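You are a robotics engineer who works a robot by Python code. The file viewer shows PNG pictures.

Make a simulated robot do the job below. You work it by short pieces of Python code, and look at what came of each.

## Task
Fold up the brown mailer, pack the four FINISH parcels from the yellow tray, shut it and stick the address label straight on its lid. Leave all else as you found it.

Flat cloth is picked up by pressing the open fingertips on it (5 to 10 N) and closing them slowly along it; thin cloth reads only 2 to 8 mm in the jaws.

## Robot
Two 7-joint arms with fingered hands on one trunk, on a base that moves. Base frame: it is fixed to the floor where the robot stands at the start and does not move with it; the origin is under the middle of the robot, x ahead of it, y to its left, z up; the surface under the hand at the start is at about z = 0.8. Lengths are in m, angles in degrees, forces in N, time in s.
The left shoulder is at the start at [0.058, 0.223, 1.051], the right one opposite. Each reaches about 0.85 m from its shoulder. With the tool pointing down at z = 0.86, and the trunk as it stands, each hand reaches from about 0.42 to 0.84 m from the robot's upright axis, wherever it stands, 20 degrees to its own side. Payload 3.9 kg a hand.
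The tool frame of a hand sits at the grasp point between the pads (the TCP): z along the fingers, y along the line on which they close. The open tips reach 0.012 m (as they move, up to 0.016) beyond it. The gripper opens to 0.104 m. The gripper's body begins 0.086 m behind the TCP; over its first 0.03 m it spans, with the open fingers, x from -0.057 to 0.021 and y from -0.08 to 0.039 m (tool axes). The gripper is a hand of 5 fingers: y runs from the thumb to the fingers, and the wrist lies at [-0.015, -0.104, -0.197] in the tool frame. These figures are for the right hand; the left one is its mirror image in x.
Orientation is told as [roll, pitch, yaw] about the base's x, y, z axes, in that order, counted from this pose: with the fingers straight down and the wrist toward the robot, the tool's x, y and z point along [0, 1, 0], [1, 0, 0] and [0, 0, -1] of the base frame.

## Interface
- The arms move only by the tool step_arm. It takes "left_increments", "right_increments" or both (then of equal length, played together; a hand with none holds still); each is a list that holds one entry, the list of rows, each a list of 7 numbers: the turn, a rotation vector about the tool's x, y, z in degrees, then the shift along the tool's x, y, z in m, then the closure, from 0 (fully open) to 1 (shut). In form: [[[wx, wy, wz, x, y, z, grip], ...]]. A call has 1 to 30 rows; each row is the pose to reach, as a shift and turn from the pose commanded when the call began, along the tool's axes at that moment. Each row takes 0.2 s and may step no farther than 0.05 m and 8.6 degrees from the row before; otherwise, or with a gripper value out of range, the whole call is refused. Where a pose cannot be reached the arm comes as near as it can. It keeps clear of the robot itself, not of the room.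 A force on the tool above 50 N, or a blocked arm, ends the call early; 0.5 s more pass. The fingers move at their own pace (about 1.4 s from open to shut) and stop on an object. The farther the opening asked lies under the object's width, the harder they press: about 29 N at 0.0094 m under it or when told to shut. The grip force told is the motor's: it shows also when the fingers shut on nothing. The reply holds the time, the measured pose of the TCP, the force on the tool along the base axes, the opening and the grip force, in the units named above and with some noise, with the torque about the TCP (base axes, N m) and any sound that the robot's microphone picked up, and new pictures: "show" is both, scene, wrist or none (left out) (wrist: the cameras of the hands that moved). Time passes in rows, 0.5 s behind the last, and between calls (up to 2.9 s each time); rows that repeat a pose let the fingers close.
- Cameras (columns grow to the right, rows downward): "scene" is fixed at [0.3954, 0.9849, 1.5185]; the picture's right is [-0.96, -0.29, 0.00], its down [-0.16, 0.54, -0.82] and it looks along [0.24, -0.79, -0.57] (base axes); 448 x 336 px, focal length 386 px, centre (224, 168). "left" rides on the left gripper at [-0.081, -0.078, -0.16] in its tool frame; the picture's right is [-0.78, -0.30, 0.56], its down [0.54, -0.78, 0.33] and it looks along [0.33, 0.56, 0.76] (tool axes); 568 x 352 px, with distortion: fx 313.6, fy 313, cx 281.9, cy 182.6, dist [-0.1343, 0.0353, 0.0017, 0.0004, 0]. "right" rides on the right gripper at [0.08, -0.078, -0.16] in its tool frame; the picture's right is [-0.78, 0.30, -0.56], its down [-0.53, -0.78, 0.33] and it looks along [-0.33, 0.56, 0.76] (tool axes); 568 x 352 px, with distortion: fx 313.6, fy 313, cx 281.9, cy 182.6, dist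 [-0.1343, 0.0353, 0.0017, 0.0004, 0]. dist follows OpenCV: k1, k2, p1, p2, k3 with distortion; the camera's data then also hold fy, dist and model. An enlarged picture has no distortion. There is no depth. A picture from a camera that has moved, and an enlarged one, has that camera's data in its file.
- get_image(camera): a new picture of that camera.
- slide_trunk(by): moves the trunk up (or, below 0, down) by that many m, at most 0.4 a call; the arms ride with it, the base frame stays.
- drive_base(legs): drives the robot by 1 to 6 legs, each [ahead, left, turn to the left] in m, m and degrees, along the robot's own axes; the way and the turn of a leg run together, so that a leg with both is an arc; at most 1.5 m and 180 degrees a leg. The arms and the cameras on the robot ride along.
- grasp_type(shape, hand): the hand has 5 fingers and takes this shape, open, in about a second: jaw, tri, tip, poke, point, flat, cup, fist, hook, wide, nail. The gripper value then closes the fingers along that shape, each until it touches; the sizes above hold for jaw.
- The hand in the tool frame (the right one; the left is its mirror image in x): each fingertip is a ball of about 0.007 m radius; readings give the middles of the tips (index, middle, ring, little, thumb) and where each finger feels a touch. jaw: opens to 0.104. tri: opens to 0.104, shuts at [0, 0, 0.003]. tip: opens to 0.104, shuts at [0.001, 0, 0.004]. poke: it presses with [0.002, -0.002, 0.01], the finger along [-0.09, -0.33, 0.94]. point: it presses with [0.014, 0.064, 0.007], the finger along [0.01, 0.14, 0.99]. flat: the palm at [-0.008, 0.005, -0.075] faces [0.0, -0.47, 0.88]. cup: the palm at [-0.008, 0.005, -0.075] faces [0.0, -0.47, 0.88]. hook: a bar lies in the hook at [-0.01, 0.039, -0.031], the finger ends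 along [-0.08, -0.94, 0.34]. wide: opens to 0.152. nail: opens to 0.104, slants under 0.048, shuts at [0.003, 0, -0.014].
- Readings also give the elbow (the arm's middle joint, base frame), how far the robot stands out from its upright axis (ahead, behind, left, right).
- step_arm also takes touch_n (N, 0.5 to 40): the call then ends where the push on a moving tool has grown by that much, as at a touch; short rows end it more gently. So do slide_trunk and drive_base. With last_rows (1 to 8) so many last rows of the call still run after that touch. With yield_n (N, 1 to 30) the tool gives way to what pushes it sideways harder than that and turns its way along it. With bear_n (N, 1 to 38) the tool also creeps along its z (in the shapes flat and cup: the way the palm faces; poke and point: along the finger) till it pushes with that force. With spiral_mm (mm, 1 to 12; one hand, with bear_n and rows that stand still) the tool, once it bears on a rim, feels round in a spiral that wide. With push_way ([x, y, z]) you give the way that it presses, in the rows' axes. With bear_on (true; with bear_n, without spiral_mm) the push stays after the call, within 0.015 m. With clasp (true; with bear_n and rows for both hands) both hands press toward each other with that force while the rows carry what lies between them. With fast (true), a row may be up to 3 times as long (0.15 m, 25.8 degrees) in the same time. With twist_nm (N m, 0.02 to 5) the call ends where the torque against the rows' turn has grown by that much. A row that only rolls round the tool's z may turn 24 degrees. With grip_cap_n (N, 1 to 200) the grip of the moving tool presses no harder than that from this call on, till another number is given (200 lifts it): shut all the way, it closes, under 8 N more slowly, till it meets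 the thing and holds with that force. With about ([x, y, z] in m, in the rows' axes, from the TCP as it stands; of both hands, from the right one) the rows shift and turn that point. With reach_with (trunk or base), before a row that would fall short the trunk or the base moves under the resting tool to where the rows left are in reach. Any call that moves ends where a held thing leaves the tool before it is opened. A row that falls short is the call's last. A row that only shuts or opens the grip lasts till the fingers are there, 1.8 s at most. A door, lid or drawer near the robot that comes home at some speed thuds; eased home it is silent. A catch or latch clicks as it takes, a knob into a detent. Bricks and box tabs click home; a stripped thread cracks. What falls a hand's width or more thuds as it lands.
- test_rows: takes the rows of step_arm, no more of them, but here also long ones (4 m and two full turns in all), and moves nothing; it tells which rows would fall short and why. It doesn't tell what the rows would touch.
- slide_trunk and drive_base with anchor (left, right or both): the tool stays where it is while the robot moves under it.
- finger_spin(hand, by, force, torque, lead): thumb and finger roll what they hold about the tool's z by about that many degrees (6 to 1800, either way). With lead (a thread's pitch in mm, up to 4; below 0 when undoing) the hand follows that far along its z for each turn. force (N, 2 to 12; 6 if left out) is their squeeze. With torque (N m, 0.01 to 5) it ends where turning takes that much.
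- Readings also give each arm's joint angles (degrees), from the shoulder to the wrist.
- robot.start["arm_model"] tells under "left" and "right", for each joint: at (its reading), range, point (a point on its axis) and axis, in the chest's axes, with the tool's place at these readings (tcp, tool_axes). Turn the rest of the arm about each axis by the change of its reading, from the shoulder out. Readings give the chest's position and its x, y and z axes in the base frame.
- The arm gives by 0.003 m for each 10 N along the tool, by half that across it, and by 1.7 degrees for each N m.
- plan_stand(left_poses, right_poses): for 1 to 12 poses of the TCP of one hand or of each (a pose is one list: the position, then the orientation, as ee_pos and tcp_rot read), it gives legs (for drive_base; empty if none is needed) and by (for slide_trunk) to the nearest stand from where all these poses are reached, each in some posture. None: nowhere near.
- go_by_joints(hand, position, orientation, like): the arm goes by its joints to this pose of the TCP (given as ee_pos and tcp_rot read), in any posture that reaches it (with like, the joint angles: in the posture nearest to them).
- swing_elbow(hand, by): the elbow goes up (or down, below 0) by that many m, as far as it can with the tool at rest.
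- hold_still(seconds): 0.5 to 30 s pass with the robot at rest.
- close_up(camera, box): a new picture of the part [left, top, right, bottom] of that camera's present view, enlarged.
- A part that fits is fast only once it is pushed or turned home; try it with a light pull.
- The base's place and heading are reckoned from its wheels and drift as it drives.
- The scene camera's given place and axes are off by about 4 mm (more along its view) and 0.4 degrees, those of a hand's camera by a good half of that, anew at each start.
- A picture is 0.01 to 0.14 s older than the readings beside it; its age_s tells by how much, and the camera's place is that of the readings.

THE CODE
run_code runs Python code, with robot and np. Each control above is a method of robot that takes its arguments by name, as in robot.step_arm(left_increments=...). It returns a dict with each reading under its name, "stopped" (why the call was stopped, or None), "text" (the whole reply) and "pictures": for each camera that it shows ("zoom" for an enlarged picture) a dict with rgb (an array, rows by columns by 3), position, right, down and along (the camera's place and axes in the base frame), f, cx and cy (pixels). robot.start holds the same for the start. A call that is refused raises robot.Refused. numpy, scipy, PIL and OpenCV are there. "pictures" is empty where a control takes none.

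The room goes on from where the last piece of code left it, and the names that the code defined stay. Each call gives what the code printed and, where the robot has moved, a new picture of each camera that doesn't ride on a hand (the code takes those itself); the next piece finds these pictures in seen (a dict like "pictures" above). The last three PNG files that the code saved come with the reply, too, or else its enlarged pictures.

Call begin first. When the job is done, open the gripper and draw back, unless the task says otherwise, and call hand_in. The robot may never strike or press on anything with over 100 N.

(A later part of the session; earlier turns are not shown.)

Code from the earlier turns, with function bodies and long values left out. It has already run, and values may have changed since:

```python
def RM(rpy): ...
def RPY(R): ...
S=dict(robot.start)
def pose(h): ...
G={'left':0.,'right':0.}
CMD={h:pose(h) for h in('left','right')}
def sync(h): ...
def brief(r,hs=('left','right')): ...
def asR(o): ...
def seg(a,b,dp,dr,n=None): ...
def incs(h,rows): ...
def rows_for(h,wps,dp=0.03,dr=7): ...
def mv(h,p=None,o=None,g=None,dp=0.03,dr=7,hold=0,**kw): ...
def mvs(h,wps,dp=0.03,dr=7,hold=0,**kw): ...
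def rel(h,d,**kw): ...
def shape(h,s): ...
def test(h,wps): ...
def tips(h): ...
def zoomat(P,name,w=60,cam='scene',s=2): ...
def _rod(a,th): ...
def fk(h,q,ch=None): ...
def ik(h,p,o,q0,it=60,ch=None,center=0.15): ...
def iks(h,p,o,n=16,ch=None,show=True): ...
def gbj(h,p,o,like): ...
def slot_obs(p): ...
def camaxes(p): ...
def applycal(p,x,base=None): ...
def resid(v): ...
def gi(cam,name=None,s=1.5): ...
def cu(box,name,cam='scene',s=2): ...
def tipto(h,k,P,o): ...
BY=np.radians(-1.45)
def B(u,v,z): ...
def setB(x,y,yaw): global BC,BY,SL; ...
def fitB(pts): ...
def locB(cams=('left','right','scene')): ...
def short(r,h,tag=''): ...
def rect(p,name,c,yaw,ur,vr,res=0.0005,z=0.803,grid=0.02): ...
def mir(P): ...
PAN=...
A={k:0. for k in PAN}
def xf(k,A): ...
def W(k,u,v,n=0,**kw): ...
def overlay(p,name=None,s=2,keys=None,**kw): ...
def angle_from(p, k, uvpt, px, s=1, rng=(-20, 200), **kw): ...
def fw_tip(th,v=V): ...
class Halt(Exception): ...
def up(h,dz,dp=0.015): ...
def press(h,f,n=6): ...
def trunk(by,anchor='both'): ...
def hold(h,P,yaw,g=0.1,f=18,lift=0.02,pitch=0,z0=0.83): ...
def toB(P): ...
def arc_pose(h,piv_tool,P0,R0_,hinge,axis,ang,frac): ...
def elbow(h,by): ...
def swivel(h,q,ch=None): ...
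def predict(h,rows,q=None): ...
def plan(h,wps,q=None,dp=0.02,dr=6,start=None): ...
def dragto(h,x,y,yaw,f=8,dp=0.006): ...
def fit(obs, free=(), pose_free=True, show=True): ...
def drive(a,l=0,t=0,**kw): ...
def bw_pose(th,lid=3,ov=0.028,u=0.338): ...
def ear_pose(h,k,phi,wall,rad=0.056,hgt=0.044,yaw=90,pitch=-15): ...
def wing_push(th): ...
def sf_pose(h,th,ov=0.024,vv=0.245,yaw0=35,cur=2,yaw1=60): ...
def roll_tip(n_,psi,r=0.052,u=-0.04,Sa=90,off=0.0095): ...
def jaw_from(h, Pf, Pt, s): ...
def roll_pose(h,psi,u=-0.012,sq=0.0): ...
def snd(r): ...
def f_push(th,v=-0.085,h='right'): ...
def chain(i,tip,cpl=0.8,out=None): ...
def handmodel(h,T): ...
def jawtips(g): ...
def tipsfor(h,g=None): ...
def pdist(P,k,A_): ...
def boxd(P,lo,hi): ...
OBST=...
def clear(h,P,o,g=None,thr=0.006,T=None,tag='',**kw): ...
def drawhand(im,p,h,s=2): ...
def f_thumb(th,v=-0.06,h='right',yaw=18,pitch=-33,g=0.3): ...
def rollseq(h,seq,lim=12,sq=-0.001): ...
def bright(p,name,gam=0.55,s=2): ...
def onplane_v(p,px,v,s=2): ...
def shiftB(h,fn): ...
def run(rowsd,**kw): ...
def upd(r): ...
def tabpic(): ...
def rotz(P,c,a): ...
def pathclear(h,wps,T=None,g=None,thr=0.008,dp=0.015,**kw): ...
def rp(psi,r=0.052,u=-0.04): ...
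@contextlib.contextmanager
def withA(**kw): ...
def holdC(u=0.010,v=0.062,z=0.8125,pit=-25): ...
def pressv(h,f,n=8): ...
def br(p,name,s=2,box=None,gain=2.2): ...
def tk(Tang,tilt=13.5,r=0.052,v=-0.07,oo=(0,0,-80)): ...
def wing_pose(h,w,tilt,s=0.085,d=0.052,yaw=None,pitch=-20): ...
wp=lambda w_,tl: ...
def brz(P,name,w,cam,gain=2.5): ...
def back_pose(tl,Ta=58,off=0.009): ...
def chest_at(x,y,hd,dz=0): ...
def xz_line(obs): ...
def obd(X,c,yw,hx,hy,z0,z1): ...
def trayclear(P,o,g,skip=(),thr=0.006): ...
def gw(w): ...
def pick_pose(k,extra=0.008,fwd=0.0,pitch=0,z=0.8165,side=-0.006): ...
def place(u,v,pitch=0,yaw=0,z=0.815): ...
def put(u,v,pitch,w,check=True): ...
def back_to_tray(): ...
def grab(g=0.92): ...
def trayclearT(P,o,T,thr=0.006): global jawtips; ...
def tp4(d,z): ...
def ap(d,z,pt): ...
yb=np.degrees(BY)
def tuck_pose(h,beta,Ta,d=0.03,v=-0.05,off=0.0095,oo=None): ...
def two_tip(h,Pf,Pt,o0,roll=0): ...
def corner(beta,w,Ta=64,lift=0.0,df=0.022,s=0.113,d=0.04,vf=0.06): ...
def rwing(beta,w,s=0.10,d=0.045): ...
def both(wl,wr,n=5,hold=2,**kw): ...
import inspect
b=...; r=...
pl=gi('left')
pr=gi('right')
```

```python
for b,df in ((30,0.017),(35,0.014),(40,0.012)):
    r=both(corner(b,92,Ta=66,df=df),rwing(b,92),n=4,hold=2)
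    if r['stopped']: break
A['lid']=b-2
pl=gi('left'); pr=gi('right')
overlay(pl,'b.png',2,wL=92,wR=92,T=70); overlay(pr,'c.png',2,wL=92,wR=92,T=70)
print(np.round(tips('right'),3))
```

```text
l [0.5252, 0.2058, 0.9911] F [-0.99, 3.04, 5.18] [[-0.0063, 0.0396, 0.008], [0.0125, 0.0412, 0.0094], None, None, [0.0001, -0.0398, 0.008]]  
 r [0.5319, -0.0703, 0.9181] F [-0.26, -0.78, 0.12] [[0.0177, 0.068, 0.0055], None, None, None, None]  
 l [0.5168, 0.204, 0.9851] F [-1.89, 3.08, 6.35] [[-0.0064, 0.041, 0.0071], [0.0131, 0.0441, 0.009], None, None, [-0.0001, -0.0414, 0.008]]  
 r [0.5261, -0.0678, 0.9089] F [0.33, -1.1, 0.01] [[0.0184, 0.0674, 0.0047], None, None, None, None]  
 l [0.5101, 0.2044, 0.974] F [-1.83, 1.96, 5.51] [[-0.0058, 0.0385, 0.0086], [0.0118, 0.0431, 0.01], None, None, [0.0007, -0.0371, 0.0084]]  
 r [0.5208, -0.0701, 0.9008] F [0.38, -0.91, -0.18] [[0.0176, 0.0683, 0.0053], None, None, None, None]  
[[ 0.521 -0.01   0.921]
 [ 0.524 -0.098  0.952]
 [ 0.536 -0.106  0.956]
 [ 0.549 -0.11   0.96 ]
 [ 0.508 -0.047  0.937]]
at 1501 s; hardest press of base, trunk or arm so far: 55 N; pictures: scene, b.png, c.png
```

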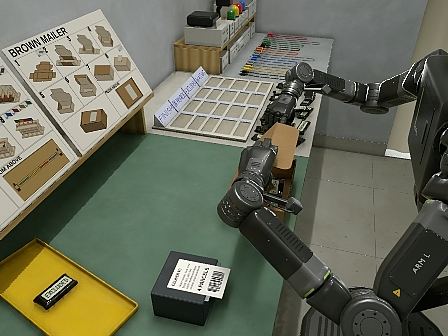

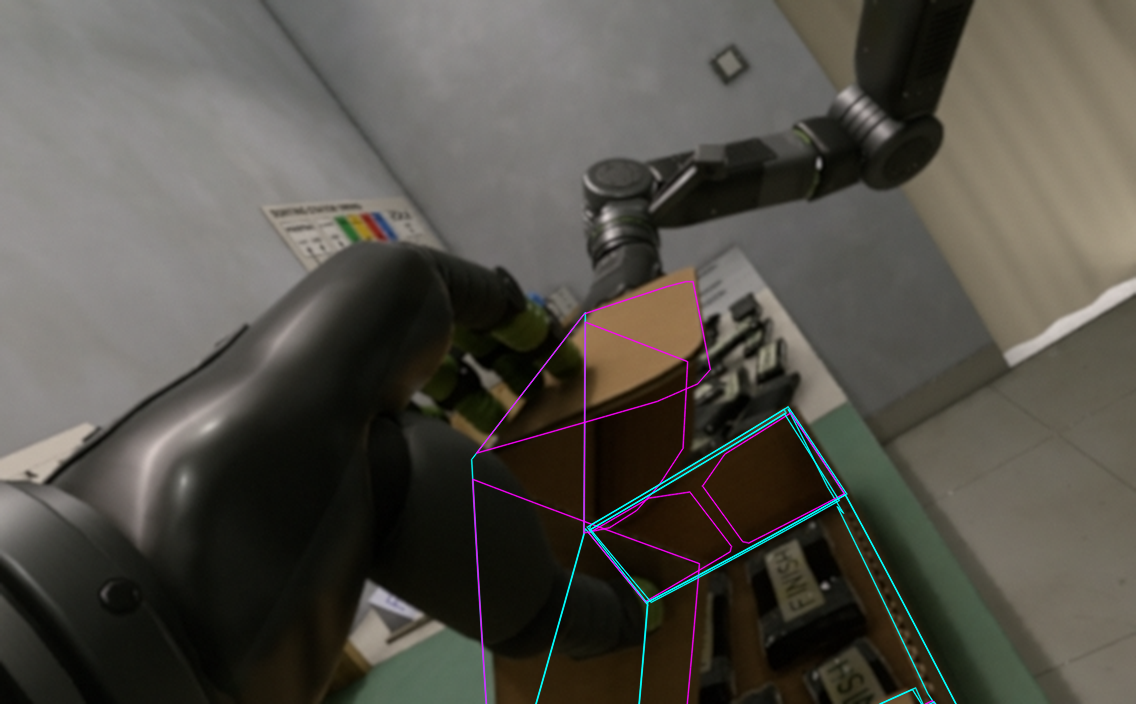

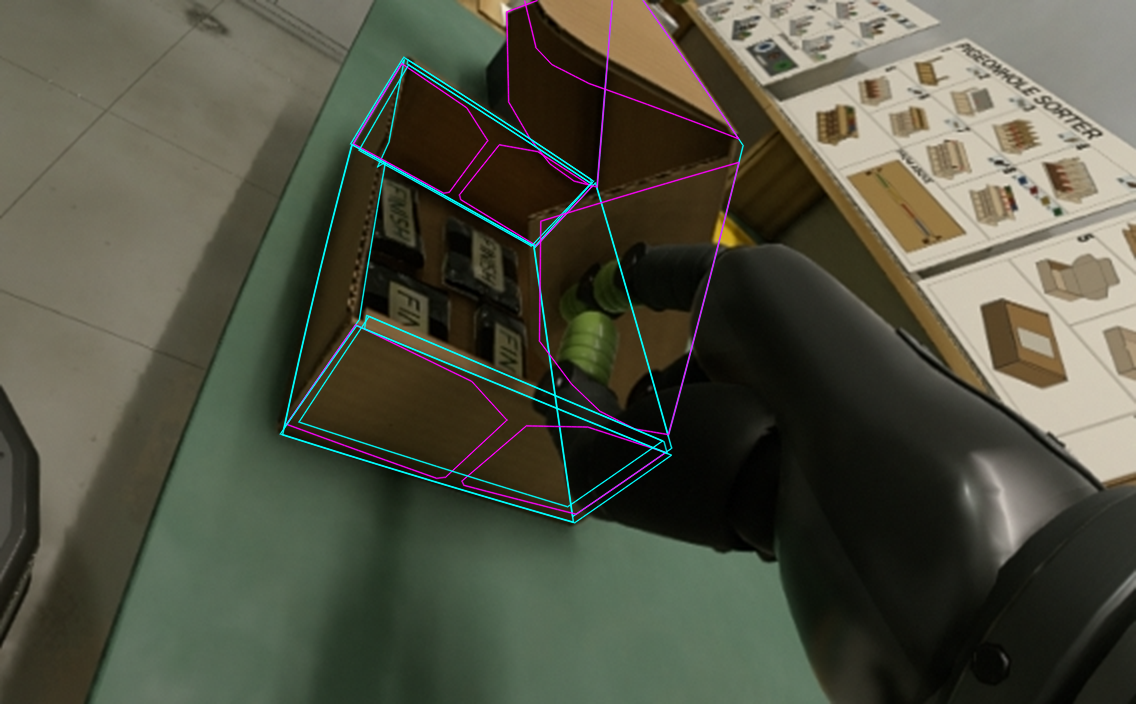

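```python
for b,df in ((45,0.008),(50,0.005),(55,0.003)):
    r=both(corner(b,92,Ta=66,df=df),rwing(b,91,s=0.11,d=0.04),n=4,hold=2)
    if r['stopped']: break
A['lid']=b-2
pl=gi('left'); pr=gi('right')
overlay(pl,'b.png',2,wL=92,wR=92,T=62); overlay(pr,'c.png',2,wL=92,wR=92,T=62)
print(np.round(tips('right'),3))
```

```text
l [0.5027, 0.2037, 0.9648] F [-1.77, 2.52, 5.08] [[-0.0047, 0.0387, 0.0079], [0.0117, 0.0441, 0.0076], None, None, [0.0017, -0.0382, 0.0079]]  
 r [0.515, -0.0703, 0.9037] F [0.11, -1.28, -0.44] [[0.0196, 0.0676, 0.0055], None, None, None, None]  
 l [0.4972, 0.2031, 0.9542] F [-1.42, 1.57, 4.03] [[-0.0048, 0.039, 0.0081], [0.0102, 0.0447, 0.0067], None, None, [0.0006, -0.0365, 0.0077]]  
 r [0.51, -0.0712, 0.8938] F [0.13, -0.91, 0.04] [[0.0191, 0.0695, 0.0046], None, None, None, None]  
 l [0.4922, 0.2032, 0.9429] F [-0.96, 1.78, 2.5] [[-0.0053, 0.0384, 0.0077], [0.0105, 0.0459, 0.0063], None, None, [0.0029, -0.0377, 0.008]]  
 r [0.5066, -0.0712, 0.8828] F [0.55, -0.77, -0.43] [[0.0192, 0.0691, 0.0048], None, None, None, None]  
[[ 0.507 -0.01   0.903]
 [ 0.51  -0.099  0.934]
 [ 0.522 -0.107  0.938]
 [ 0.535 -0.111  0.942]
 [ 0.494 -0.048  0.919]]
at 1507 s; hardest press of base, trunk or arm so far: 55 N; pictures: scene, b.png, c.png
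```

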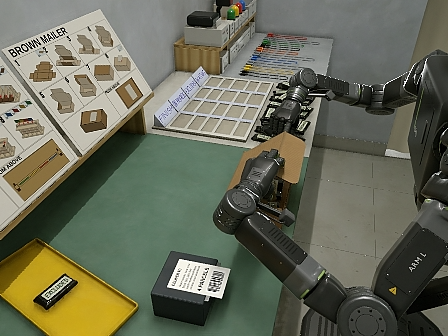

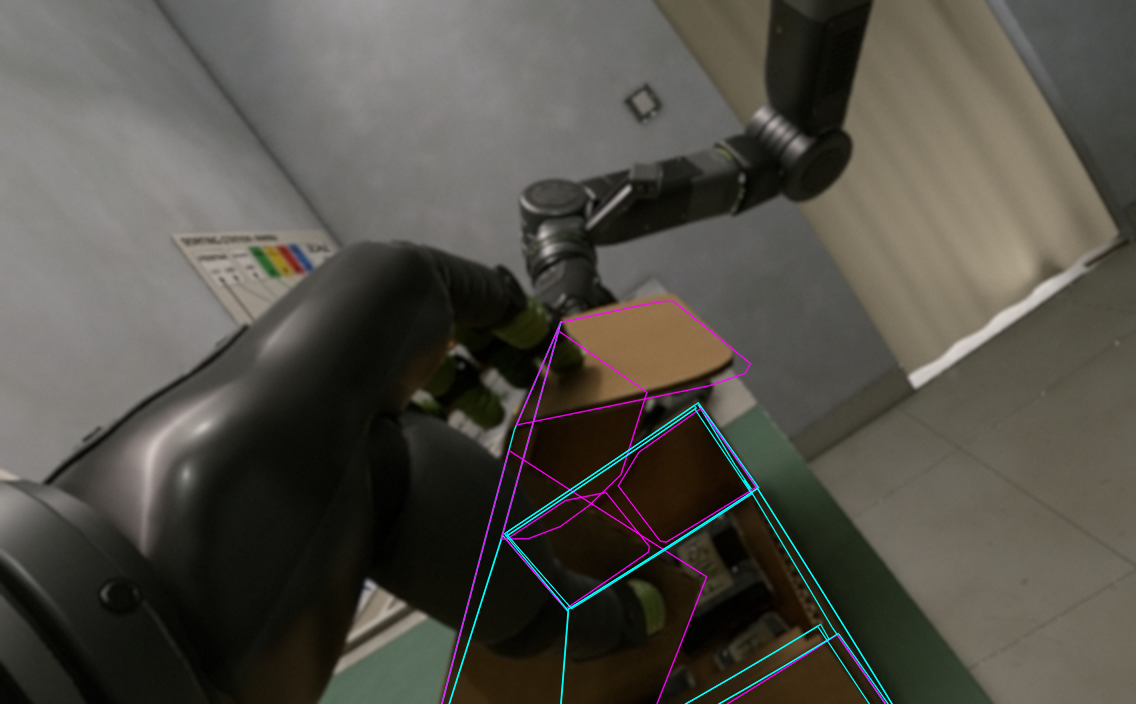

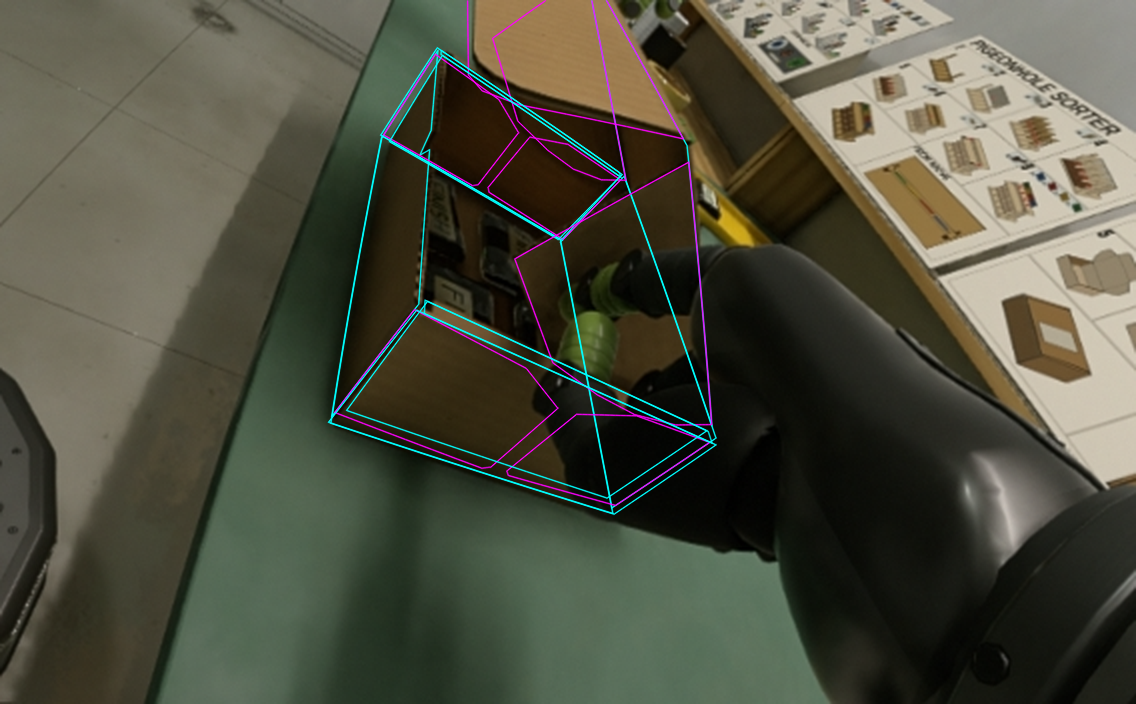

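```python
p,R=CMD['right']
r=mv('right',p+[0,-0.03,0.015],None,dp=0.01,hold=1); short(r,'right'); short(r,'left')
pr=gi('right'); br(pr,'c.png',2,gain=1.6)
pl=gi('left'); br(pl,'b.png',2,gain=1.6)
```

```text
r [0.5064, -0.1007, 0.898] F [0.2, -0.6, 0.9] None  
 l [0.4921, 0.2027, 0.9427] F [-2.2, 1.5, 2.3] [[-0.0034, 0.0372, 0.0081], [0.0113, 0.0449, 0.0067], None, None, [0.0007, -0.037, 0.008]]  
at 1508 s; hardest press of base, trunk or arm so far: 55 N; pictures: scene, c.png, b.png
```

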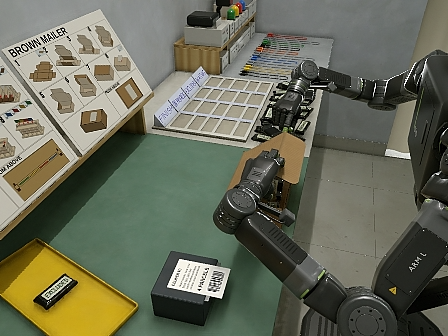

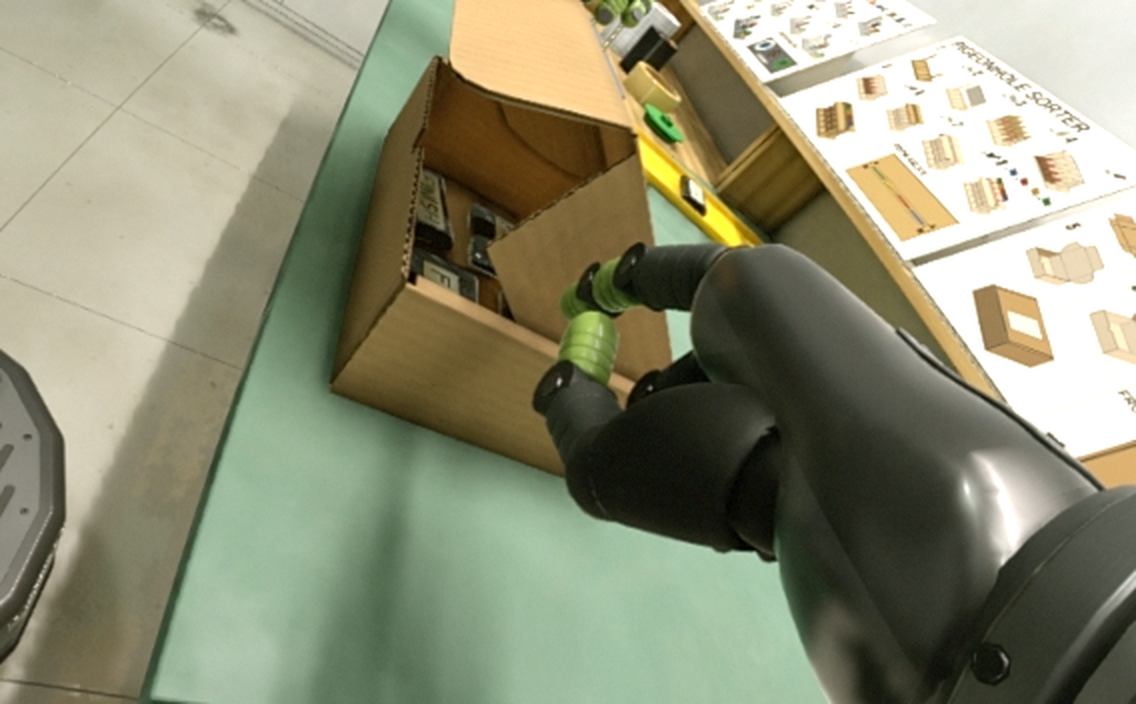

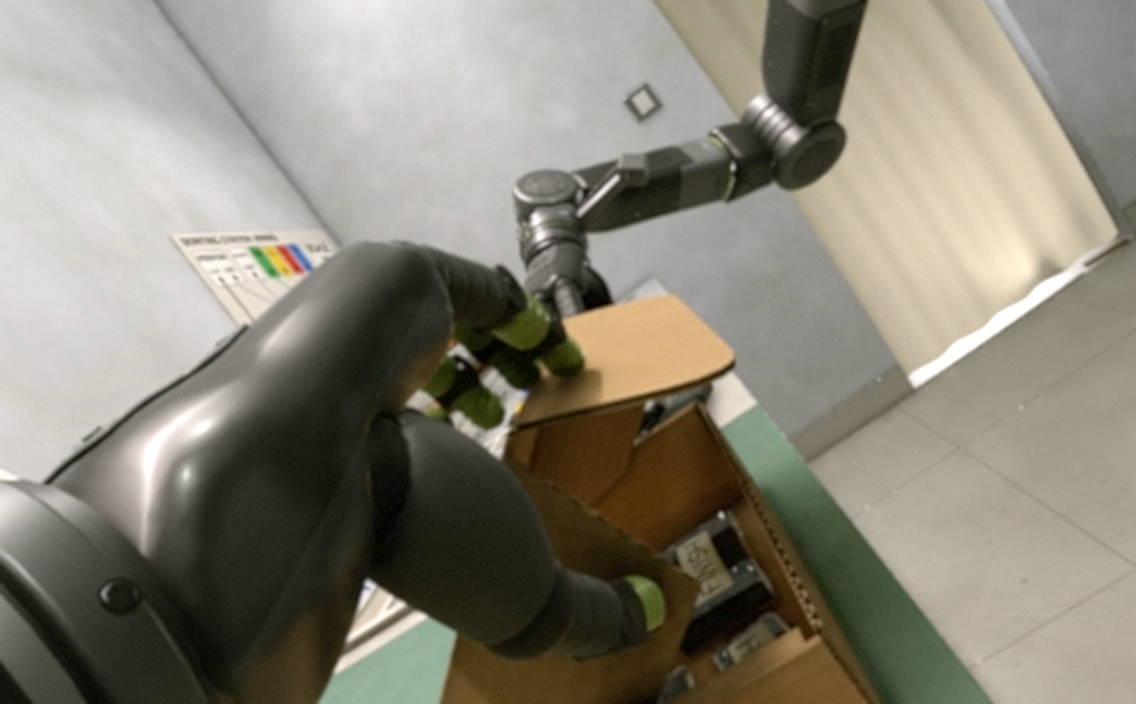

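```python
A.update(wL=91,wR=89,T=60)
oR=[(pr,2,'base',(-0.080,-0.1245,-0.001),(331,390)),(pr,2,'F',(-0.152,-0.122,-0.0015),(403,280)),(pr,2,'F',(-0.152,0.122,-0.0015),(436,57)),(pr,2,'base',(-0.080,0.1245,-0.001),(388,133)),
(pr,2,'lid',(0.306,-0.1115),(636,133)),(pr,2,'wR',(0.279,-0.176),(489,247)),(pr,2,'T',((0.375,-0.093),(0.375,0.093)),(454,20))]
oL=[(pl,2,'F',(-0.152,-0.122,-0.0015),(702,404)),(pl,2,'F',(-0.152,0.122,-0.0015),(820,634)),(pl,2,'wL',(0.279,0.176),(697,583)),(pl,2,'T',((0.375,-0.093),(0.375,0.093)),(700,320)),(pl,2,'lid',(0.306,0.1115),(511,430))]
fit(oL,('lid','T')); fit(oR+oL,('lid','T')); fit(oR,('lid','T'))
overlay(pr,'c.png',2)
print(S['left_elbow'],S['right_elbow'],S['right_joint_angles'] if 'right_joint_angles' in S else list(S))
```

```text
fit B [0.539 0.109] 0.26 {'lid': np.float64(53.8), 'T': np.float64(59.4)} res mm [3.3 1.5 0.5 0.  2.1]
fit B [0.5392 0.1117] 0.12 {'lid': np.float64(53.5), 'T': np.float64(58.7)} res mm [2.4 0.2 1.6 4.6 3.  0.5 0.2 2.4 2.3 2.  0.1 3.8]
fit B [0.5404 0.1136] -0.11 {'lid': np.float64(53.7), 'T': np.float64(62.5)} res mm [1.7 1.5 1.6 3.1 2.6 1.1 0. ]
[0.2742, 0.518, 0.9082] [0.2084, -0.3663, 0.9609] ['stopped', 'text', 'clock', 'left_ee_pos', 'left_tcp_rot', 'left_wrist_force', 'left_torque', 'left_opening', 'left_grasp_force', 'left_shape', 'left_fingertips', 'left_joint angles', 'left_elbow', 'right_ee_pos', 'right_tcp_rot', 'right_wrist_force', 'right_torque', 'right_opening', 'right_grasp_force', 'right_shape', 'right_fingertips', 'right_joint angles', 'right_elbow', 'trunk travel left (down, up)', 'robot x, y, heading', 'stands out', 'chest position', 'chest axes', 'pictures', 'arm_model', "left joints allow a turn about the tool's z of", "right joints allow a turn about the tool's z of", 'left_mean force',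 'right_mean force', 'left_touch', 'stopped in row 9 (left hand)', 'left_still pressing with', 'right_touch', 'stopped in row 6 (left hand)', 'stopped in row 3 (left hand)', 'stopped in row 7 (left hand)', 'stopped in row 8 (right hand)', 'stopped in row 4 (left hand)', 'right hand out of reach, approached as far as the arm can', 'the right forearm leant on something, up to 16 N', 'stopped in row 10 (left hand)', 'the right forearm leant on something, up to 47 N', 'hardest press of base, trunk or arm so far', 'the right forearm leant on something, up to 57 N', 'stops so far', 'stopped in row 2 (right hand)', 'the right forearm leant on something, up to 37 N', 'stopped in row 2 (left hand)', 'stopped in row 5 (left hand)', 'stopped in row 13 (left hand)', 'stopped in row 14 (left hand)', 'left_touching', 'right_touching', 'heard', 'stopped in row 7 (right hand)', 'stopped in row 6 (right hand)', 'right_still pressing with', 'stopped in row 5 (right hand)', 'the right wrist leant on something, up to 6 N', 'the right wrist leant on something, up to 7 N', 'the right wrist leant on something, up to 9 N', 'the right wrist leant on something, up to 8 N', 'the right wrist leant on something, up to 12 N', 'the right wrist leant on something, up to 11 N', 'the right wrist leant on something, up to 4 N', 'stopped in row 8 (left hand)', 'stopped in row 11 (left hand)']
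at 1508 s; hardest press of base, trunk or arm so far: 55 N; pictures: c.png
```

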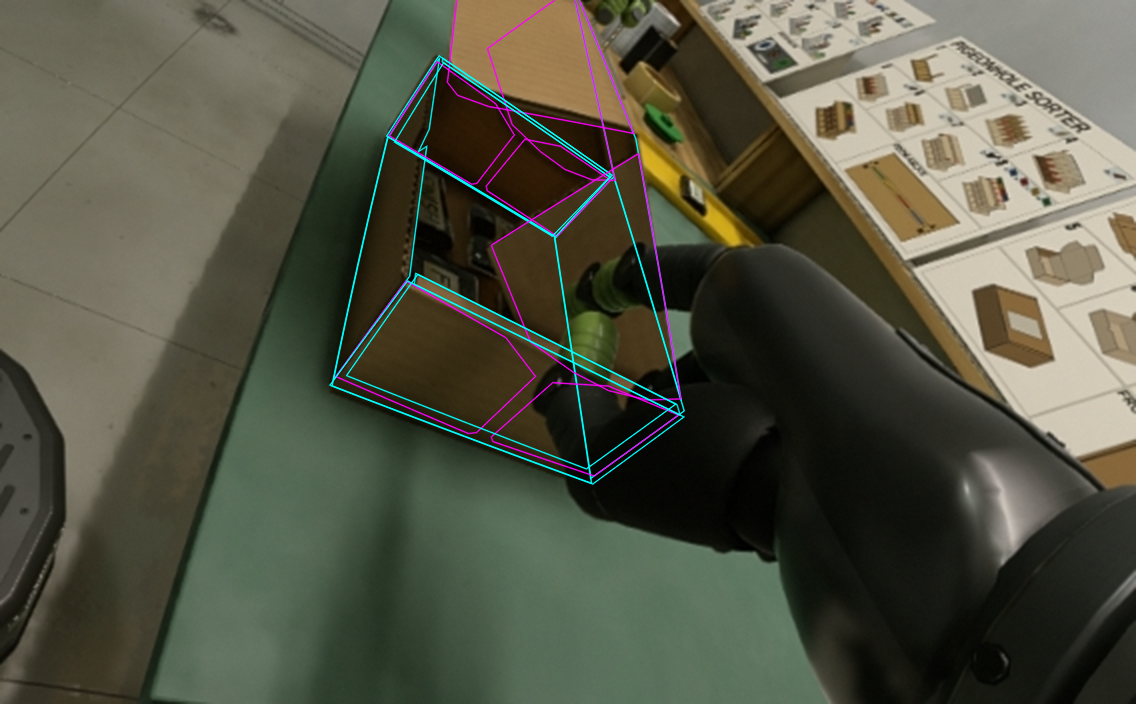

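```python
setB(0.540,0.113,0.0); A.update(lid=53.6,T=60)
print(yb,BY,S['right_joint angles'],S['left_joint angles'],S['robot x, y, heading'],S['chest position'])
yb=0.0
p,R=CMD['right']
for oo in ([0,-10,78],[0,-10,60],[0,-20,70],[0,-25,85]):
    w1=tuck_pose('right',52.6,60,d=0.04,v=0,off=0.03,oo=oo); w2=tuck_pose('right',52.6,60,d=0.04,v=0,oo=oo)
    wps=[(p+[0,0,0.06],None),(np.r_[w1[0][0],p[1],w1[0][2]+0.01],oo),w1,w2]+[tuck_pose('right',b,t,d=0.04,v=0,oo=oo) for b,t in ((56,80),(60,104),(66,104),(72,101))]
    print(oo,[np.round(w[0],3).tolist() for w in wps])
    plan('right',wps); pathclear('right',wps[:3],T=S['right_fingertips'])
    for b,t in ((52.6,60),(56,80),(60,104),(66,104),(72,101)):
        with withA(lid=b+1,T=t): clear('right',*tuck_pose('right',b,t,d=0.04,v=0,oo=oo),T=S['right_fingertips'],tag=str((b,t)))
```

```text
1.3541353980827977 0.0 [24.1, 52.8, -14.5, 108.2, 103.1, -72.0, -52.2] [31.3, 34.8, -20.8, 98.6, 121.0, -78.7, -66.7] [0.1031, 0.116, -0.9] [0.0875, 0.1171, 1.1447]
[0, -10, 78] [[0.506, -0.1, 0.959], [0.451, -0.1, 0.981], [0.451, 0.049, 0.971], [0.459, 0.049, 0.952], [0.46, 0.049, 0.929], [0.468, 0.049, 0.906], [0.465, 0.049, 0.89], [0.461, 0.049, 0.874]]
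plan right err 0.0000 margin 16 at 12/22 [54, 47, -41, 128, 88, -73, -11] elbow zmin 0.967 wrist zmin 1.050 end q [47, 47, -53, 123, 78, -60, -18] elbow [ 0.29 -0.34  0.98]
path: clear
(52.6, 60) idx2-T 0
(56, 80) rng0-T -0, rng1-T -0, idx2-T 0, rng0-lid 1, rng1-lid 1, rng2-T 4, lit1-lid 5, lit2-lid 5, lit1-T 5
(60, 104) rng0-lid -10, rng1-lid -10, mid0-T -9, mid1-T -9, rng2-lid -9, rng2-T -9, rng1-T -8, mid0-lid -4, mid2-T -3
(66, 104) rng0-lid -10, rng1-lid -10, mid0-T -10, mid1-T -10, rng2-lid -9, mid0-lid -8, mid2-T -6, rng2-T -5, rng1-T -4
(72, 101) mid0-lid -10, mid1-T -9, mid0-T -9, rng0-lid -9, rng1-lid -9, rng2-lid -8, mid2-T -7, lit1-lid -6, lit2-lid -6
[0, -10, 60] [[0.506, -0.1, 0.959], [0.431, -0.1, 0.981], [0.431, 0.052, 0.971], [0.439, 0.052, 0.952], [0.44, 0.052, 0.929], [0.449, 0.052, 0.906], [0.445, 0.052, 0.89], [0.441, 0.052, 0.874]]
plan right err 0.0000 margin 4 at 12/23 [48, 51, -36, 140, 73, -74, 12] elbow zmin 0.967 wrist zmin 1.050 end q [44, 49, -56, 135, 53, -60, 13] elbow [ 0.28 -0.35  0.98]
path: clear
(52.6, 60) idx2-T 0
(56, 80) idx2-T 0
(60, 104) lit1-T -4, lit1-lid -3, rng0-T -3, rng1-T -3, lit0-lid -1, rng0-lid -0, rng1-lid -0, lit0-T 0, idx2-T 0
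(66, 104) lit1-lid -7, rng0-T -7, rng1-T -7, lit1-T -6, rng0-lid -3, rng1-lid -3, lit2-T -2, lit0-lid -2, lit2-lid -1
(72, 101) rng0-T -8, rng1-T -8, lit1-lid -8, lit1-T -8, rng0-lid -5, lit2-T -4, rng1-lid -3, lit2-lid -3, lit0-lid -2
[0, -20, 70] [[0.506, -0.1, 0.959], [0.443, -0.1, 0.97], [0.443, 0.052, 0.96], [0.451, 0.052, 0.941], [0.452, 0.052, 0.918], [0.46, 0.052, 0.895], [0.457, 0.052, 0.879], [0.453, 0.052, 0.863]]
plan right err 0.0000 margin 9 at 14/23 [39, 46, -34, 135, 75, -64, -5] elbow zmin 0.939 wrist zmin 1.013 end q [29, 47, -41, 128, 70, -51, -18] elbow [ 0.23 -0.34  0.94]
path: clear
(52.6, 60) idx2-T 0
(56, 80) rng0-T 0, rng1-T 0, idx2-T 0, lit1-T 0, lit2-T 1, lit1-lid 2, lit0-T 3, lit0-lid 3, rng2-T 4
(60, 104) rng0-T -10, rng1-T -9, lit1-lid -9, rng0-lid -9, lit2-T -8, lit2-lid -7, lit1-T -7, lit0-lid -5, rng2-T -4
(66, 104) lit1-lid -9, rng1-T -9, rng0-lid -8, lit2-lid -8, rng0-T -8, lit2-T -8, rng2-T -6, lit0-lid -6, mid0-T -6
(72, 101) lit1-lid -9, rng1-T -9, lit0-lid -8, lit2-lid -8, rng0-lid -8, rng2-T -7, mid0-T -7, mid1-T -7, lit2-T -6
[0, -25, 85] [[0.506, -0.1, 0.959], [0.459, -0.1, 0.965], [0.459, 0.055, 0.955], [0.467, 0.055, 0.936], [0.468, 0.055, 0.913], [0.477, 0.055, 0.89], [0.473, 0.055, 0.874], [0.469, 0.055, 0.858]]
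plan right err 0.0000 margin 22 at 13/22 [39, 42, -31, 122, 94, -66, -31] elbow zmin 0.920 wrist zmin 0.993 end q [29, 41, -36, 114, 92, -60, -47] elbow [ 0.25 -0.32  0.92]
path: clear
(52.6, 60) rng1-T -4, rng2-T -4, mid1-T -3, mid2-T -3, idx2-T 0, rng1-lid 1, lit1-lid 1, lit2-lid 1, rng2-lid 1
(56, 80) mid1-T -9, lit1-lid -9, lit2-lid -9, mid2-T -9, rng2-T -8, rng0-lid -8, rng1-lid -8, rng0-T -8, rng1-T -8
(60, 104) rng0-lid -10, lit1-lid -9, mid0-lid -9, mid0-T -9, lit2-lid -8, mid2-T -8, rng2-lid -6, mid1-T -5, rng1-lid -3
(66, 104) mid0-lid -10, rng0-lid -10, lit1-lid -9, lit2-lid -8, mid0-T -8, mid2-T -6, rng2-lid -5, lit0-lid -4, mid1-T -3
(72, 101) mid0-lid -10, lit1-lid -9, rng0-lid -8, lit2-lid -8, lit0-lid -7, mid0-T -6, mid2-T -5, mid1-T -3, rng2-lid -3
at 1508 s; hardest press of base, trunk or arm so far: 55 N; pictures: none, as the robot has not moved
```

```python
import io,contextlib
def minclear(h,P,o,T,skip=('idx2',),**kw):
    C,r,nm=handmodel(h,T); X=np.array(P)+C@asR(o).T; A_={**A,**kw}
    m=np.array([n not in skip for n in nm]); best=(1,None)
    ds={k:pdist(X,k,A_)-r for k in ('T','lid','F','PR','PL','SR','SL','K')}; ds.update({k:boxd(X,*v)-r for k,v in OBST.items()})
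    for k,d in ds.items():
        d=np.where(m,d,1); i=np.argmin(d)
        if d[i]<best[0]: best=(d[i],nm[i]+'-'+k)
    return best
res=[]
for ro in (-30,-20,-10,0,10,20,30):
  for pi in (0,-10,-20,-30):
    for ya in (30,45,60,75,90):
        oo=[ro,pi,ya]; c=(1,None)
        for b,t in ((52.6,60),(60,104),(72,101)):
            with withA(lid=b+1,T=t): c=min(c,minclear('right',*tuck_pose('right',b,t,d=0.04,v=0,oo=oo),S['right_fingertips']))
        if c[0]>0.004: res.append((oo,c))
for oo,c in res: print(oo,round(c[0]*1000),c[1])
```

```text
[-30, 0, 30] 7 idx1-T
[-30, 0, 45] 9 idx1-T
[-30, 0, 60] 10 idx1-T
[-30, 0, 75] 8 rng0-T
[-30, -10, 30] 10 idx1-T
[-30, -10, 45] 11 idx1-T
[-30, -10, 60] 11 idx1-T
[-30, -10, 75] 4 rng0-T
[-30, -20, 30] 12 idx1-T
[-30, -20, 45] 13 idx1-T
[-30, -20, 60] 13 idx1-T
[-30, -30, 30] 14 idx1-T
[-30, -30, 45] 15 idx1-T
[-30, -30, 60] 14 idx1-T
[-20, 0, 30] 5 idx1-T
[-20, 0, 45] 6 idx1-T
[-20, 0, 60] 7 idx1-T
[-20, -10, 30] 8 idx1-T
[-20, -10, 45] 9 idx1-T
[-20, -10, 60] 8 rng0-T
[-20, -20, 30] 11 idx1-T
[-20, -20, 45] 11 idx1-T
[-20, -20, 60] 9 lit0-T
[-20, -30, 30] 13 idx1-T
[-20, -30, 45] 13 idx1-T
[-20, -30, 60] 8 lit0-T
[-10, -10, 30] 7 idx1-T
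[-10, -10, 45] 6 idx1-T
[-10, -20, 30] 10 idx1-T
[-10, -20, 45] 9 idx1-T
[-10, -30, 30] 12 idx1-T
[-10, -30, 45] 11 idx1-T
[0, -10, 30] 5 idx1-T
[0, -20, 30] 8 idx1-T
[0, -30, 30] 10 idx1-T
[0, -30, 45] 6 lit0-T
[10, -20, 30] 6 idx1-T
[10, -30, 30] 8 idx1-T
at 1508 s; hardest press of base, trunk or arm so far: 55 N; pictures: none, as the robot has not moved
```

```python
q0=np.array(S['right_joint angles'])
for dx in (0,-0.05,-0.1):
  ch=chest_at(0.103+dx,0.116,-0.9); print('dx',dx)
  for oo in ([-30,0,60],[-30,0,70],[-30,-10,60],[-30,-10,70],[-20,-10,55],[-20,-20,55],[-10,-20,45],[-35,-5,78],[0,-20,30],[0,-30,30]):
    q=q0; ms=[]; ez=[]; es=[]
    for b,t in ((52.6,60),(60,104),(72,101)):
        P,_=tuck_pose('right',b,t,d=0.04,v=0,oo=oo); q,e,m=ik('right',P,oo,q,ch=ch); ms.append(m); es.append(e); pts=fk('right',q,ch)[2]; ez.append(pts[3][2])
    print(oo,'e %.4f'%max(es),'m %.0f'%min(ms),q.round().astype(int).tolist(),'elbow',pts[3].round(2),'wrist',pts[5].round(2))
```

```text
dx 0
[-30, 0, 60] e 0.0238 m 0 [74, 36, -91, 144, 25, -87, 36] elbow [ 0.38 -0.29  1.05] wrist [0.31 0.01 1.07]
[-30, 0, 70] e 0.0114 m 0 [66, 43, -81, 143, 30, -76, 17] elbow [ 0.35 -0.32  1.03] wrist [ 0.33 -0.02  1.07]
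[-30, -10, 60] e 0.0661 m 0 [45, 41, -73, 144, 8, -80, 22] elbow [ 0.3  -0.31  0.95] wrist [ 0.31 -0.02  1.03]
[-30, -10, 70] e 0.0428 m 0 [45, 47, -67, 144, 19, -66, 11] elbow [ 0.28 -0.34  0.97] wrist [ 0.32 -0.05  1.04]
[-20, -10, 55] e 0.0484 m 0 [53, 44, -76, 144, 18, -77, 33] elbow [ 0.31 -0.32  0.98] wrist [ 0.32 -0.03  1.04]
[-20, -20, 55] e 0.0775 m 0 [28, 45, -60, 144, 6, -64, 24] elbow [ 0.23 -0.33  0.93] wrist [ 0.3  -0.05  1.01]
[-10, -20, 45] e 0.0790 m 0 [31, 45, -63, 144, 6, -68, 36] elbow [ 0.24 -0.33  0.93] wrist [ 0.3  -0.04  1.01]
[-35, -5, 78] e 0.0255 m 0 [49, 48, -69, 143, 25, -65, 1] elbow [ 0.29 -0.34  0.98] wrist [ 0.33 -0.05  1.05]
[0, -20, 30] e 0.0902 m 0 [25, 39, -61, 144, -1, -76, 47] elbow [ 0.23 -0.3   0.9 ] wrist [ 0.29 -0.02  1.  ]
[0, -30, 30] e 0.0988 m 0 [1, 34, -47, 144, -13, -57, 35] elbow [ 0.12 -0.28  0.86] wrist [ 0.26 -0.03  0.97]
dx -0.05
[-30, 0, 60] e 0.0000 m 6 [72, 38, -85, 136, 29, -80, 27] elbow [ 0.32 -0.3   1.04] wrist [0.31 0.   1.07]
[-30, 0, 70] e 0.0000 m 8 [66, 42, -77, 134, 35, -70, 10] elbow [ 0.3  -0.32  1.03] wrist [ 0.33 -0.02  1.07]
[-30, -10, 60] e 0.0000 m 1 [51, 42, -72, 138, 15, -73, 20] elbow [ 0.26 -0.31  0.97] wrist [ 0.3  -0.02  1.04]
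[-30, -10, 70] e 0.0000 m 5 [48, 46, -65, 135, 27, -60, 6] elbow [ 0.25 -0.33  0.98] wrist [ 0.32 -0.05  1.04]
[-20, -10, 55] e 0.0000 m 4 [56, 43, -73, 137, 24, -70, 29] elbow [ 0.27 -0.32  0.99] wrist [ 0.31 -0.03  1.05]
[-20, -20, 55] e 0.0000 m 1 [35, 45, -59, 137, 13, -59, 22] elbow [ 0.21 -0.33  0.94] wrist [ 0.3  -0.05  1.01]
[-10, -20, 45] e 0.0000 m 0 [38, 44, -62, 138, 14, -63, 35] elbow [ 0.22 -0.33  0.94] wrist [ 0.3  -0.04  1.01]
[-35, -5, 78] e 0.0000 m 7 [52, 46, -66, 134, 32, -60, -5] elbow [ 0.26 -0.33  0.99] wrist [ 0.33 -0.05  1.05]
[0, -20, 30] e 0.0122 m 0 [37, 41, -64, 139, 7, -71, 51] elbow [ 0.22 -0.31  0.93] wrist [ 0.28 -0.03  1.01]
[0, -30, 30] e 0.0208 m 0 [11, 34, -46, 138, -5, -56, 36] elbow [ 0.12 -0.28  0.87] wrist [ 0.26 -0.03  0.97]
dx -0.1
[-30, 0, 60] e 0.0000 m 15 [71, 37, -80, 127, 32, -74, 19] elbow [ 0.27 -0.29  1.04] wrist [0.31 0.   1.07]
[-30, 0, 70] e 0.0000 m 18 [66, 40, -74, 124, 39, -66, 3] elbow [ 0.26 -0.31  1.03] wrist [ 0.33 -0.02  1.07]
[-30, -10, 60] e 0.0000 m 11 [54, 40, -69, 129, 21, -67, 16] elbow [ 0.23 -0.31  0.98] wrist [ 0.3  -0.02  1.04]
[-30, -10, 70] e 0.0000 m 14 [51, 43, -63, 126, 33, -56, -1] elbow [ 0.21 -0.32  0.98] wrist [ 0.32 -0.05  1.04]
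[-20, -10, 55] e 0.0000 m 13 [58, 42, -70, 127, 30, -65, 23] elbow [ 0.23 -0.31  1.  ] wrist [ 0.31 -0.03  1.05]
[-20, -20, 55] e 0.0000 m 10 [40, 42, -58, 128, 20, -55, 18] elbow [ 0.18 -0.32  0.94] wrist [ 0.3  -0.05  1.01]
[-10, -20, 45] e 0.0000 m 10 [43, 42, -61, 129, 20, -58, 31] elbow [ 0.19 -0.32  0.95] wrist [ 0.3  -0.04  1.02]
[-35, -5, 78] e 0.0000 m 17 [54, 43, -64, 124, 38, -56, -12] elbow [ 0.22 -0.32  0.99] wrist [ 0.33 -0.05  1.05]
[0, -20, 30] e 0.0000 m 8 [42, 40, -63, 131, 13, -66, 50] elbow [ 0.19 -0.31  0.94] wrist [ 0.28 -0.03  1.01]
[0, -30, 30] e 0.0000 m 6 [20, 34, -47, 130, 2, -54, 37] elbow [ 0.11 -0.28  0.88] wrist [ 0.26 -0.03  0.97]
at 1508 s; hardest press of base, trunk or arm so far: 55 N; pictures: none, as the robot has not moved
```

```python
ch=chest_at(0.003,0.116,-0.9)
q0=np.array(S['left_joint angles'])
q,e,m=ik('left',CMD['left'][0],CMD['left'][1],q0,ch=ch); print('now',q.round(),e,m,fk('left',q,ch)[2][3].round(2),RPY(CMD['left'][1]).round(),G)
TL=jawtips(0.0)*[-1,1,1]; print(TL)
def brace(ro=0,pi=0,z=0.858,gap=0.0,v=0.0):
    oo=None
    best=None
    for ya in np.arange(-100,-70,0.25):
        R=RM([ro,pi,yb+ya]); d=(R@(TL[0]-TL[4]))@np.array([np.cos(BY),np.sin(BY),0])
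        if best is None or abs(d)<best[0]: best=(abs(d),ya)
    oo=[ro,pi,yb+best[1]]; R=RM(oo)
    return B(0.079+0.0015+0.008+gap,v,z)-R@((TL[0]+TL[4])/2),oo
for ro in (-15,-8,0,8,15):
  for pi in (0,-15):
    P,oo=brace(ro,pi); q,e,m=ik('left',P,oo,q0,ch=ch); print(P.round(3),oo,q.round(),'e %.4f m %.0f'%(e,m),fk('left',q,ch)[2][3].round(2))
    clear('left',P,oo,T=TL,thr=0.012,lid=50)
```

```text
now [ 47.  25. -23.  71. 117. -89. -74.] 3.188872858294072e-16 26.215462636159756 [0.25 0.47 0.94] [  0. -46. -99.] {'left': np.float64(0.28173417684459806), 'right': np.float64(0.0)}
[[-0.0057  0.0578  0.0026]
 [ 0.0108  0.0589  0.0037]
 [ 0.0282  0.0597  0.0007]
 [ 0.0428  0.0553 -0.0179]
 [-0.     -0.0589  0.0016]]
[0.632 0.113 0.859] [-15, 0, np.float64(-87.25)] [ 78.  -1. -54.  23.  90. -86. -64.] e 0.0471 m 21 [0.35 0.31 1.07]
 thb2-K -1, idx2-K -1, thb2-lid 1, thb1-lid 2, thb1-K 2, idx2-lid 2, idx1-K 3, idx1-lid 3
[0.632 0.113 0.859] [-15, -15, np.float64(-87.0)] [ 74.   2. -44.  22.  94. -86. -73.] e 0.0442 m 20 [0.34 0.33 1.05]
 idx2-K -1, thb2-K -1, idx2-lid 0, thb1-K 0, thb1-lid 2, thb2-lid 6, idx1-lid 11
[0.632 0.113 0.86 ] [-8, 0, np.float64(-87.25)] [ 78.  -1. -54.  24.  87. -81. -67.] e 0.0252 m 22 [0.35 0.31 1.07]
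 thb2-K -2, thb2-lid -1, idx2-K -1, thb1-lid -0, thb1-K 0, idx1-K 0, idx1-lid 1, idx2-lid 1
[0.632 0.113 0.86 ] [-8, -15, np.float64(-87.0)] [ 74.   1. -41.  22.  90. -81. -77.] e 0.0219 m 20 [0.34 0.33 1.05]
 thb1-K -3, thb2-K -3, thb1-lid -1, idx2-K -1, idx2-lid -0, thb2-lid 4, thb0-lid 9, idx1-lid 10, thb0-K 10
[0.631 0.113 0.86 ] [0, 0, np.float64(-87.25)] [ 81.  -4. -53.  15.  86. -76. -75.] e 0.0000 m 13 [0.35 0.29 1.08]
 thb2-K -4, thb2-lid -4, thb1-lid -3, idx2-K -3, idx1-K -2, idx1-lid -2, idx2-lid -2, thb1-K -2
[0.631 0.113 0.86 ] [0, -15, np.float64(-87.0)] [ 74.   2. -42.  23.  91. -75. -80.] e 0.0000 m 21 [0.34 0.33 1.05]
 thb1-K -7, thb2-K -6, thb1-lid -6, idx2-K -1, idx2-lid -1, thb2-lid 2, thb0-lid 4, idx1-lid 8, thb0-K 8
[0.631 0.113 0.86 ] [8, 0, np.float64(-87.25)] [ 75.   6. -60.  42.  86. -68. -65.] e 0.0000 m 29 [0.34 0.35 1.05]
 thb2-K -7, thb2-lid -6, idx1-lid -5, idx2-lid -5, idx1-K -5, idx2-K -5, thb1-lid -5, thb1-K -3, idx0-lid 10
[0.631 0.113 0.861] [8, -15, np.float64(-87.25)] [ 67.   9. -46.  44.  90. -67. -73.] e 0.0000 m 32 [0.33 0.37 1.01]
 thb1-K -10, thb1-lid -10, thb2-K -9, cam-lid -3, idx2-K -2, idx2-lid -2, cam-wL -2, thb0-lid -1, cam-T -1
[0.631 0.113 0.861] [15, 0, np.float64(-87.5)] [ 72.  11. -61.  54.  81. -63. -61.] e 0.0000 m 34 [0.34 0.38 1.03]
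 thb2-K -9, thb2-lid -8, idx1-lid -8, idx2-lid -8, idx1-K -8, idx2-K -8, thb1-lid -7, thb1-K -4, cam-T 3
[0.631 0.113 0.861] [15, -15, np.float64(-87.25)] [ 63.  13. -47.  56.  86. -60. -70.] e 0.0000 m 36 [0.32 0.39 0.99]
 cam-lid -19, cam-T -17, cam-wL -13, thb1-lid -11, thb1-K -10, thb2-K -10, bracket-lid -7, thb0-lid -7, bracket-T -5
at 1508 s; hardest press of base, trunk or arm so far: 55 N; pictures: none, as the robot has not moved
```

```python
qL=np.array(S['left_joint angles']); qR=np.array(S['right_joint angles'])
ooR=[-30,-10,65]
Pb,ob=brace(-8,0)
for dx in (-0.02,-0.05,-0.08):
  for dy in (0,-0.05,-0.1):
    ch=chest_at(0.103+dx,0.116+dy,-0.9)
    q1,e1,m1=ik('left',CMD['left'][0],CMD['left'][1],qL,ch=ch); q2,e2,m2=ik('left',Pb,ob,q1,ch=ch)
    q=qR; ms=[];es=[]
    for b,t in ((52.6,60),(60,104),(72,101)):
        P,_=tuck_pose('right',b,t,d=0.04,v=0,oo=ooR); q,e,m=ik('right',P,ooR,q,ch=ch); ms.append(m); es.append(e); pts=fk('right',q,ch)[2]
    print(dx,dy,'Lnow %.3f %.0f'%(e1,m1),'brace %.3f %.0f'%(e2,m2),q2.round().astype(int).tolist(),'R %.3f %.0f'%(max(es),min(ms)),q.round().astype(int).tolist(),pts[3].round(2))
```

```text
-0.02 0 Lnow 0.000 32 brace 0.000 35 [73, 12, -64, 54, 95, -76, -50] R 0.025 0 [47, 45, -70, 142, 16, -70, 16] [ 0.28 -0.33  0.97]
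-0.02 -0.05 Lnow 0.000 27 brace 0.000 37 [72, 19, -63, 58, 97, -78, -53] R 0.000 1 [52, 34, -76, 138, 13, -77, 20] [ 0.32 -0.33  0.96]
-0.02 -0.1 Lnow 0.000 22 brace 0.000 35 [72, 25, -63, 59, 99, -80, -56] R 0.000 7 [57, 24, -81, 133, 11, -81, 25] [ 0.35 -0.32  0.96]
-0.05 0 Lnow 0.000 30 brace 0.000 29 [76, 6, -61, 38, 94, -79, -59] R 0.000 3 [50, 44, -68, 137, 20, -66, 14] [ 0.25 -0.33  0.97]
-0.05 -0.05 Lnow 0.000 25 brace 0.000 34 [75, 12, -61, 43, 96, -81, -61] R 0.000 7 [54, 34, -74, 133, 17, -72, 18] [ 0.29 -0.33  0.97]
-0.05 -0.1 Lnow 0.000 20 brace 0.000 32 [74, 18, -61, 45, 98, -83, -63] R 0.000 12 [58, 24, -79, 128, 14, -76, 22] [ 0.32 -0.33  0.97]
-0.08 0 Lnow 0.000 28 brace 0.008 12 [81, -5, -50, 14, 85, -82, -72] R 0.000 8 [51, 43, -67, 132, 24, -63, 10] [ 0.23 -0.32  0.98]
-0.08 -0.05 Lnow 0.000 23 brace 0.000 13 [81, 0, -52, 15, 88, -85, -75] R 0.000 12 [55, 34, -72, 128, 20, -68, 15] [ 0.27 -0.33  0.97]
-0.08 -0.1 Lnow 0.000 18 brace 0.000 19 [79, 7, -54, 21, 91, -87, -76] R 0.000 17 [59, 24, -76, 123, 17, -72, 19] [ 0.3  -0.33  0.97]
at 1508 s; hardest press of base, trunk or arm so far: 55 N; pictures: none, as the robot has not moved
```

```python
p,R=CMD['right']
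r=mv('right',p+[0,0,0.08],None,dp=0.02); short(r,'right')
r=drive(-0.06,-0.08,0,anchor='left'); short(r,'left'); short(r,'right')
print(S['left_joint angles'],S['right_joint angles'])
pl=gi('left'); overlay(pl,'b.png',2)
```

```text
r [0.506, -0.1022, 0.9798] F [0.0, -0.1, 0.0] None  
drive None [0.0399, 0.0401, -1.0] [0.2453, 0.4456, 0.9408] [0.1743, -0.4533, 0.9882]
 l [0.4938, 0.2015, 0.9428] F [-0.3, -0.4, 1.0] [[-0.0043, 0.0368, 0.0068], [0.0086, 0.0446, 0.0078], None, None, None]  
 r [0.4449, -0.1803, 0.9796] F [0.0, -1.4, 0.3] None  
[40.8, 35.9, -19.8, 77.3, 125.2, -92.1, -75.0] [34.5, 54.8, -13.5, 110.9, 106.8, -77.3, -42.0]
at 1512 s; hardest press of base, trunk or arm so far: 55 N; pictures: scene, b.png
```

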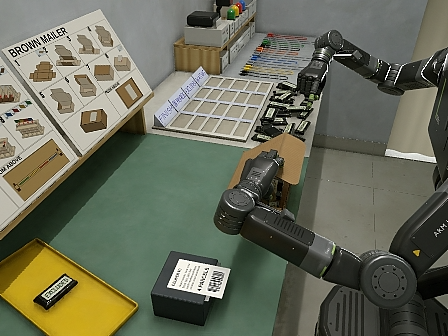

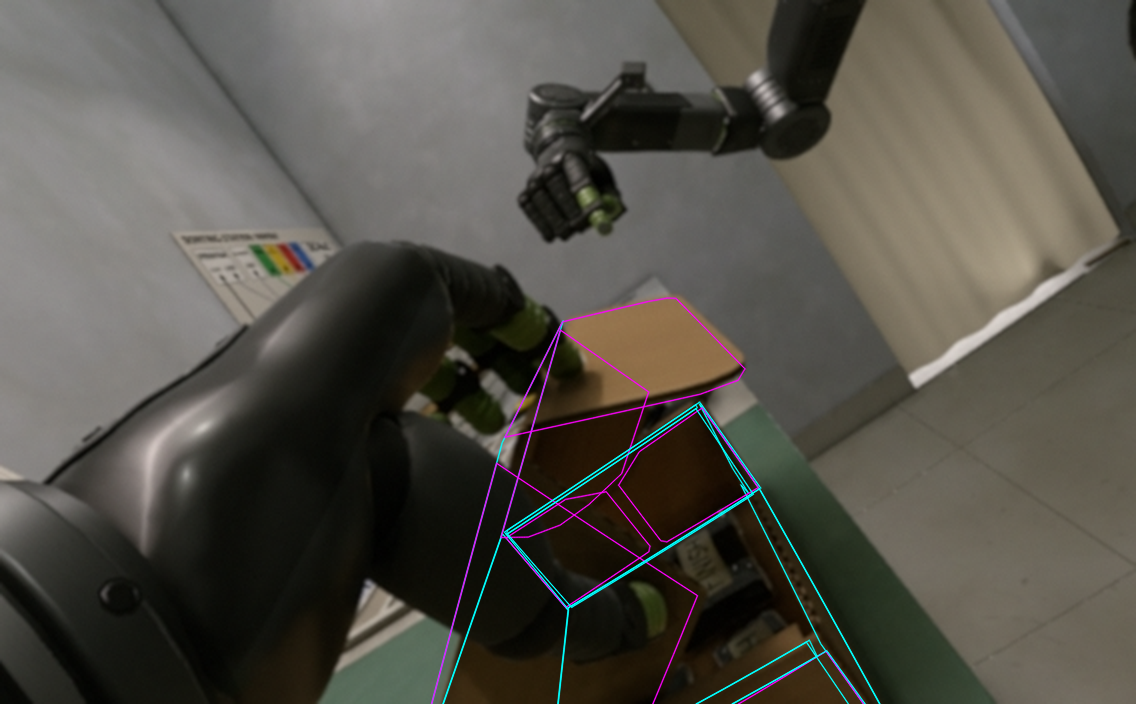

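```python
p,R=CMD['right']
w1=tuck_pose('right',52.6,60,d=0.04,v=0,off=0.035,oo=ooR)
wps=[(np.r_[w1[0][0],-0.06,w1[0][2]+0.02],ooR),w1]
plan('right',wps+[tuck_pose('right',b,t,d=0.04,v=0,oo=ooR) for b,t in ((53,60),(56,80),(60,104),(66,104),(72,101))]); pathclear('right',wps,T=S['right_fingertips'],thr=0.015)
r=mvs('right',wps); short(r,'right'); print(S['right_joint angles'],S['right_elbow'])
pr=gi('right'); overlay(pr,'c.png',2); br(pr,'a.png',2,gain=1.5)
```

```text
plan right err 0.0000 margin 1 at 6/21 [56, 42, -44, 143, 46, -83, 5] elbow zmin 0.981 wrist zmin 1.039 end q [60, 29, -79, 129, 16, -72, 22] elbow [ 0.31 -0.33  0.98]
path: clear
GUARD right err 0.0000 margin 1 elbow z 1.004 [ 56.  42. -44. 143.  46. -83.   5.]
Traceback (most recent call last):
  File "code233", line 5, in <module>
    r=mvs('right',wps); short(r,'right'); print(S['right_joint angles'],S['right_elbow'])
  File "code6", line 50, in mvs
    return run({h:rows},**kw)
  File "code101", line 7, in run
    return _run2(rowsd,**kw)
  File "code45", line 26, in run
    i=int(np.argmin([x[2] for x in o])); print('GUARD',h,'err %.4f margin %.0f elbow z %.3f'%(e,m,ez),o[i][0].round()); raise Halt()
                                                                                                                        ^^^^^^^^^^^^
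Halt
at 1512 s; hardest press of base, trunk or arm so far: 55 N; pictures: none, as the robot has not moved
```

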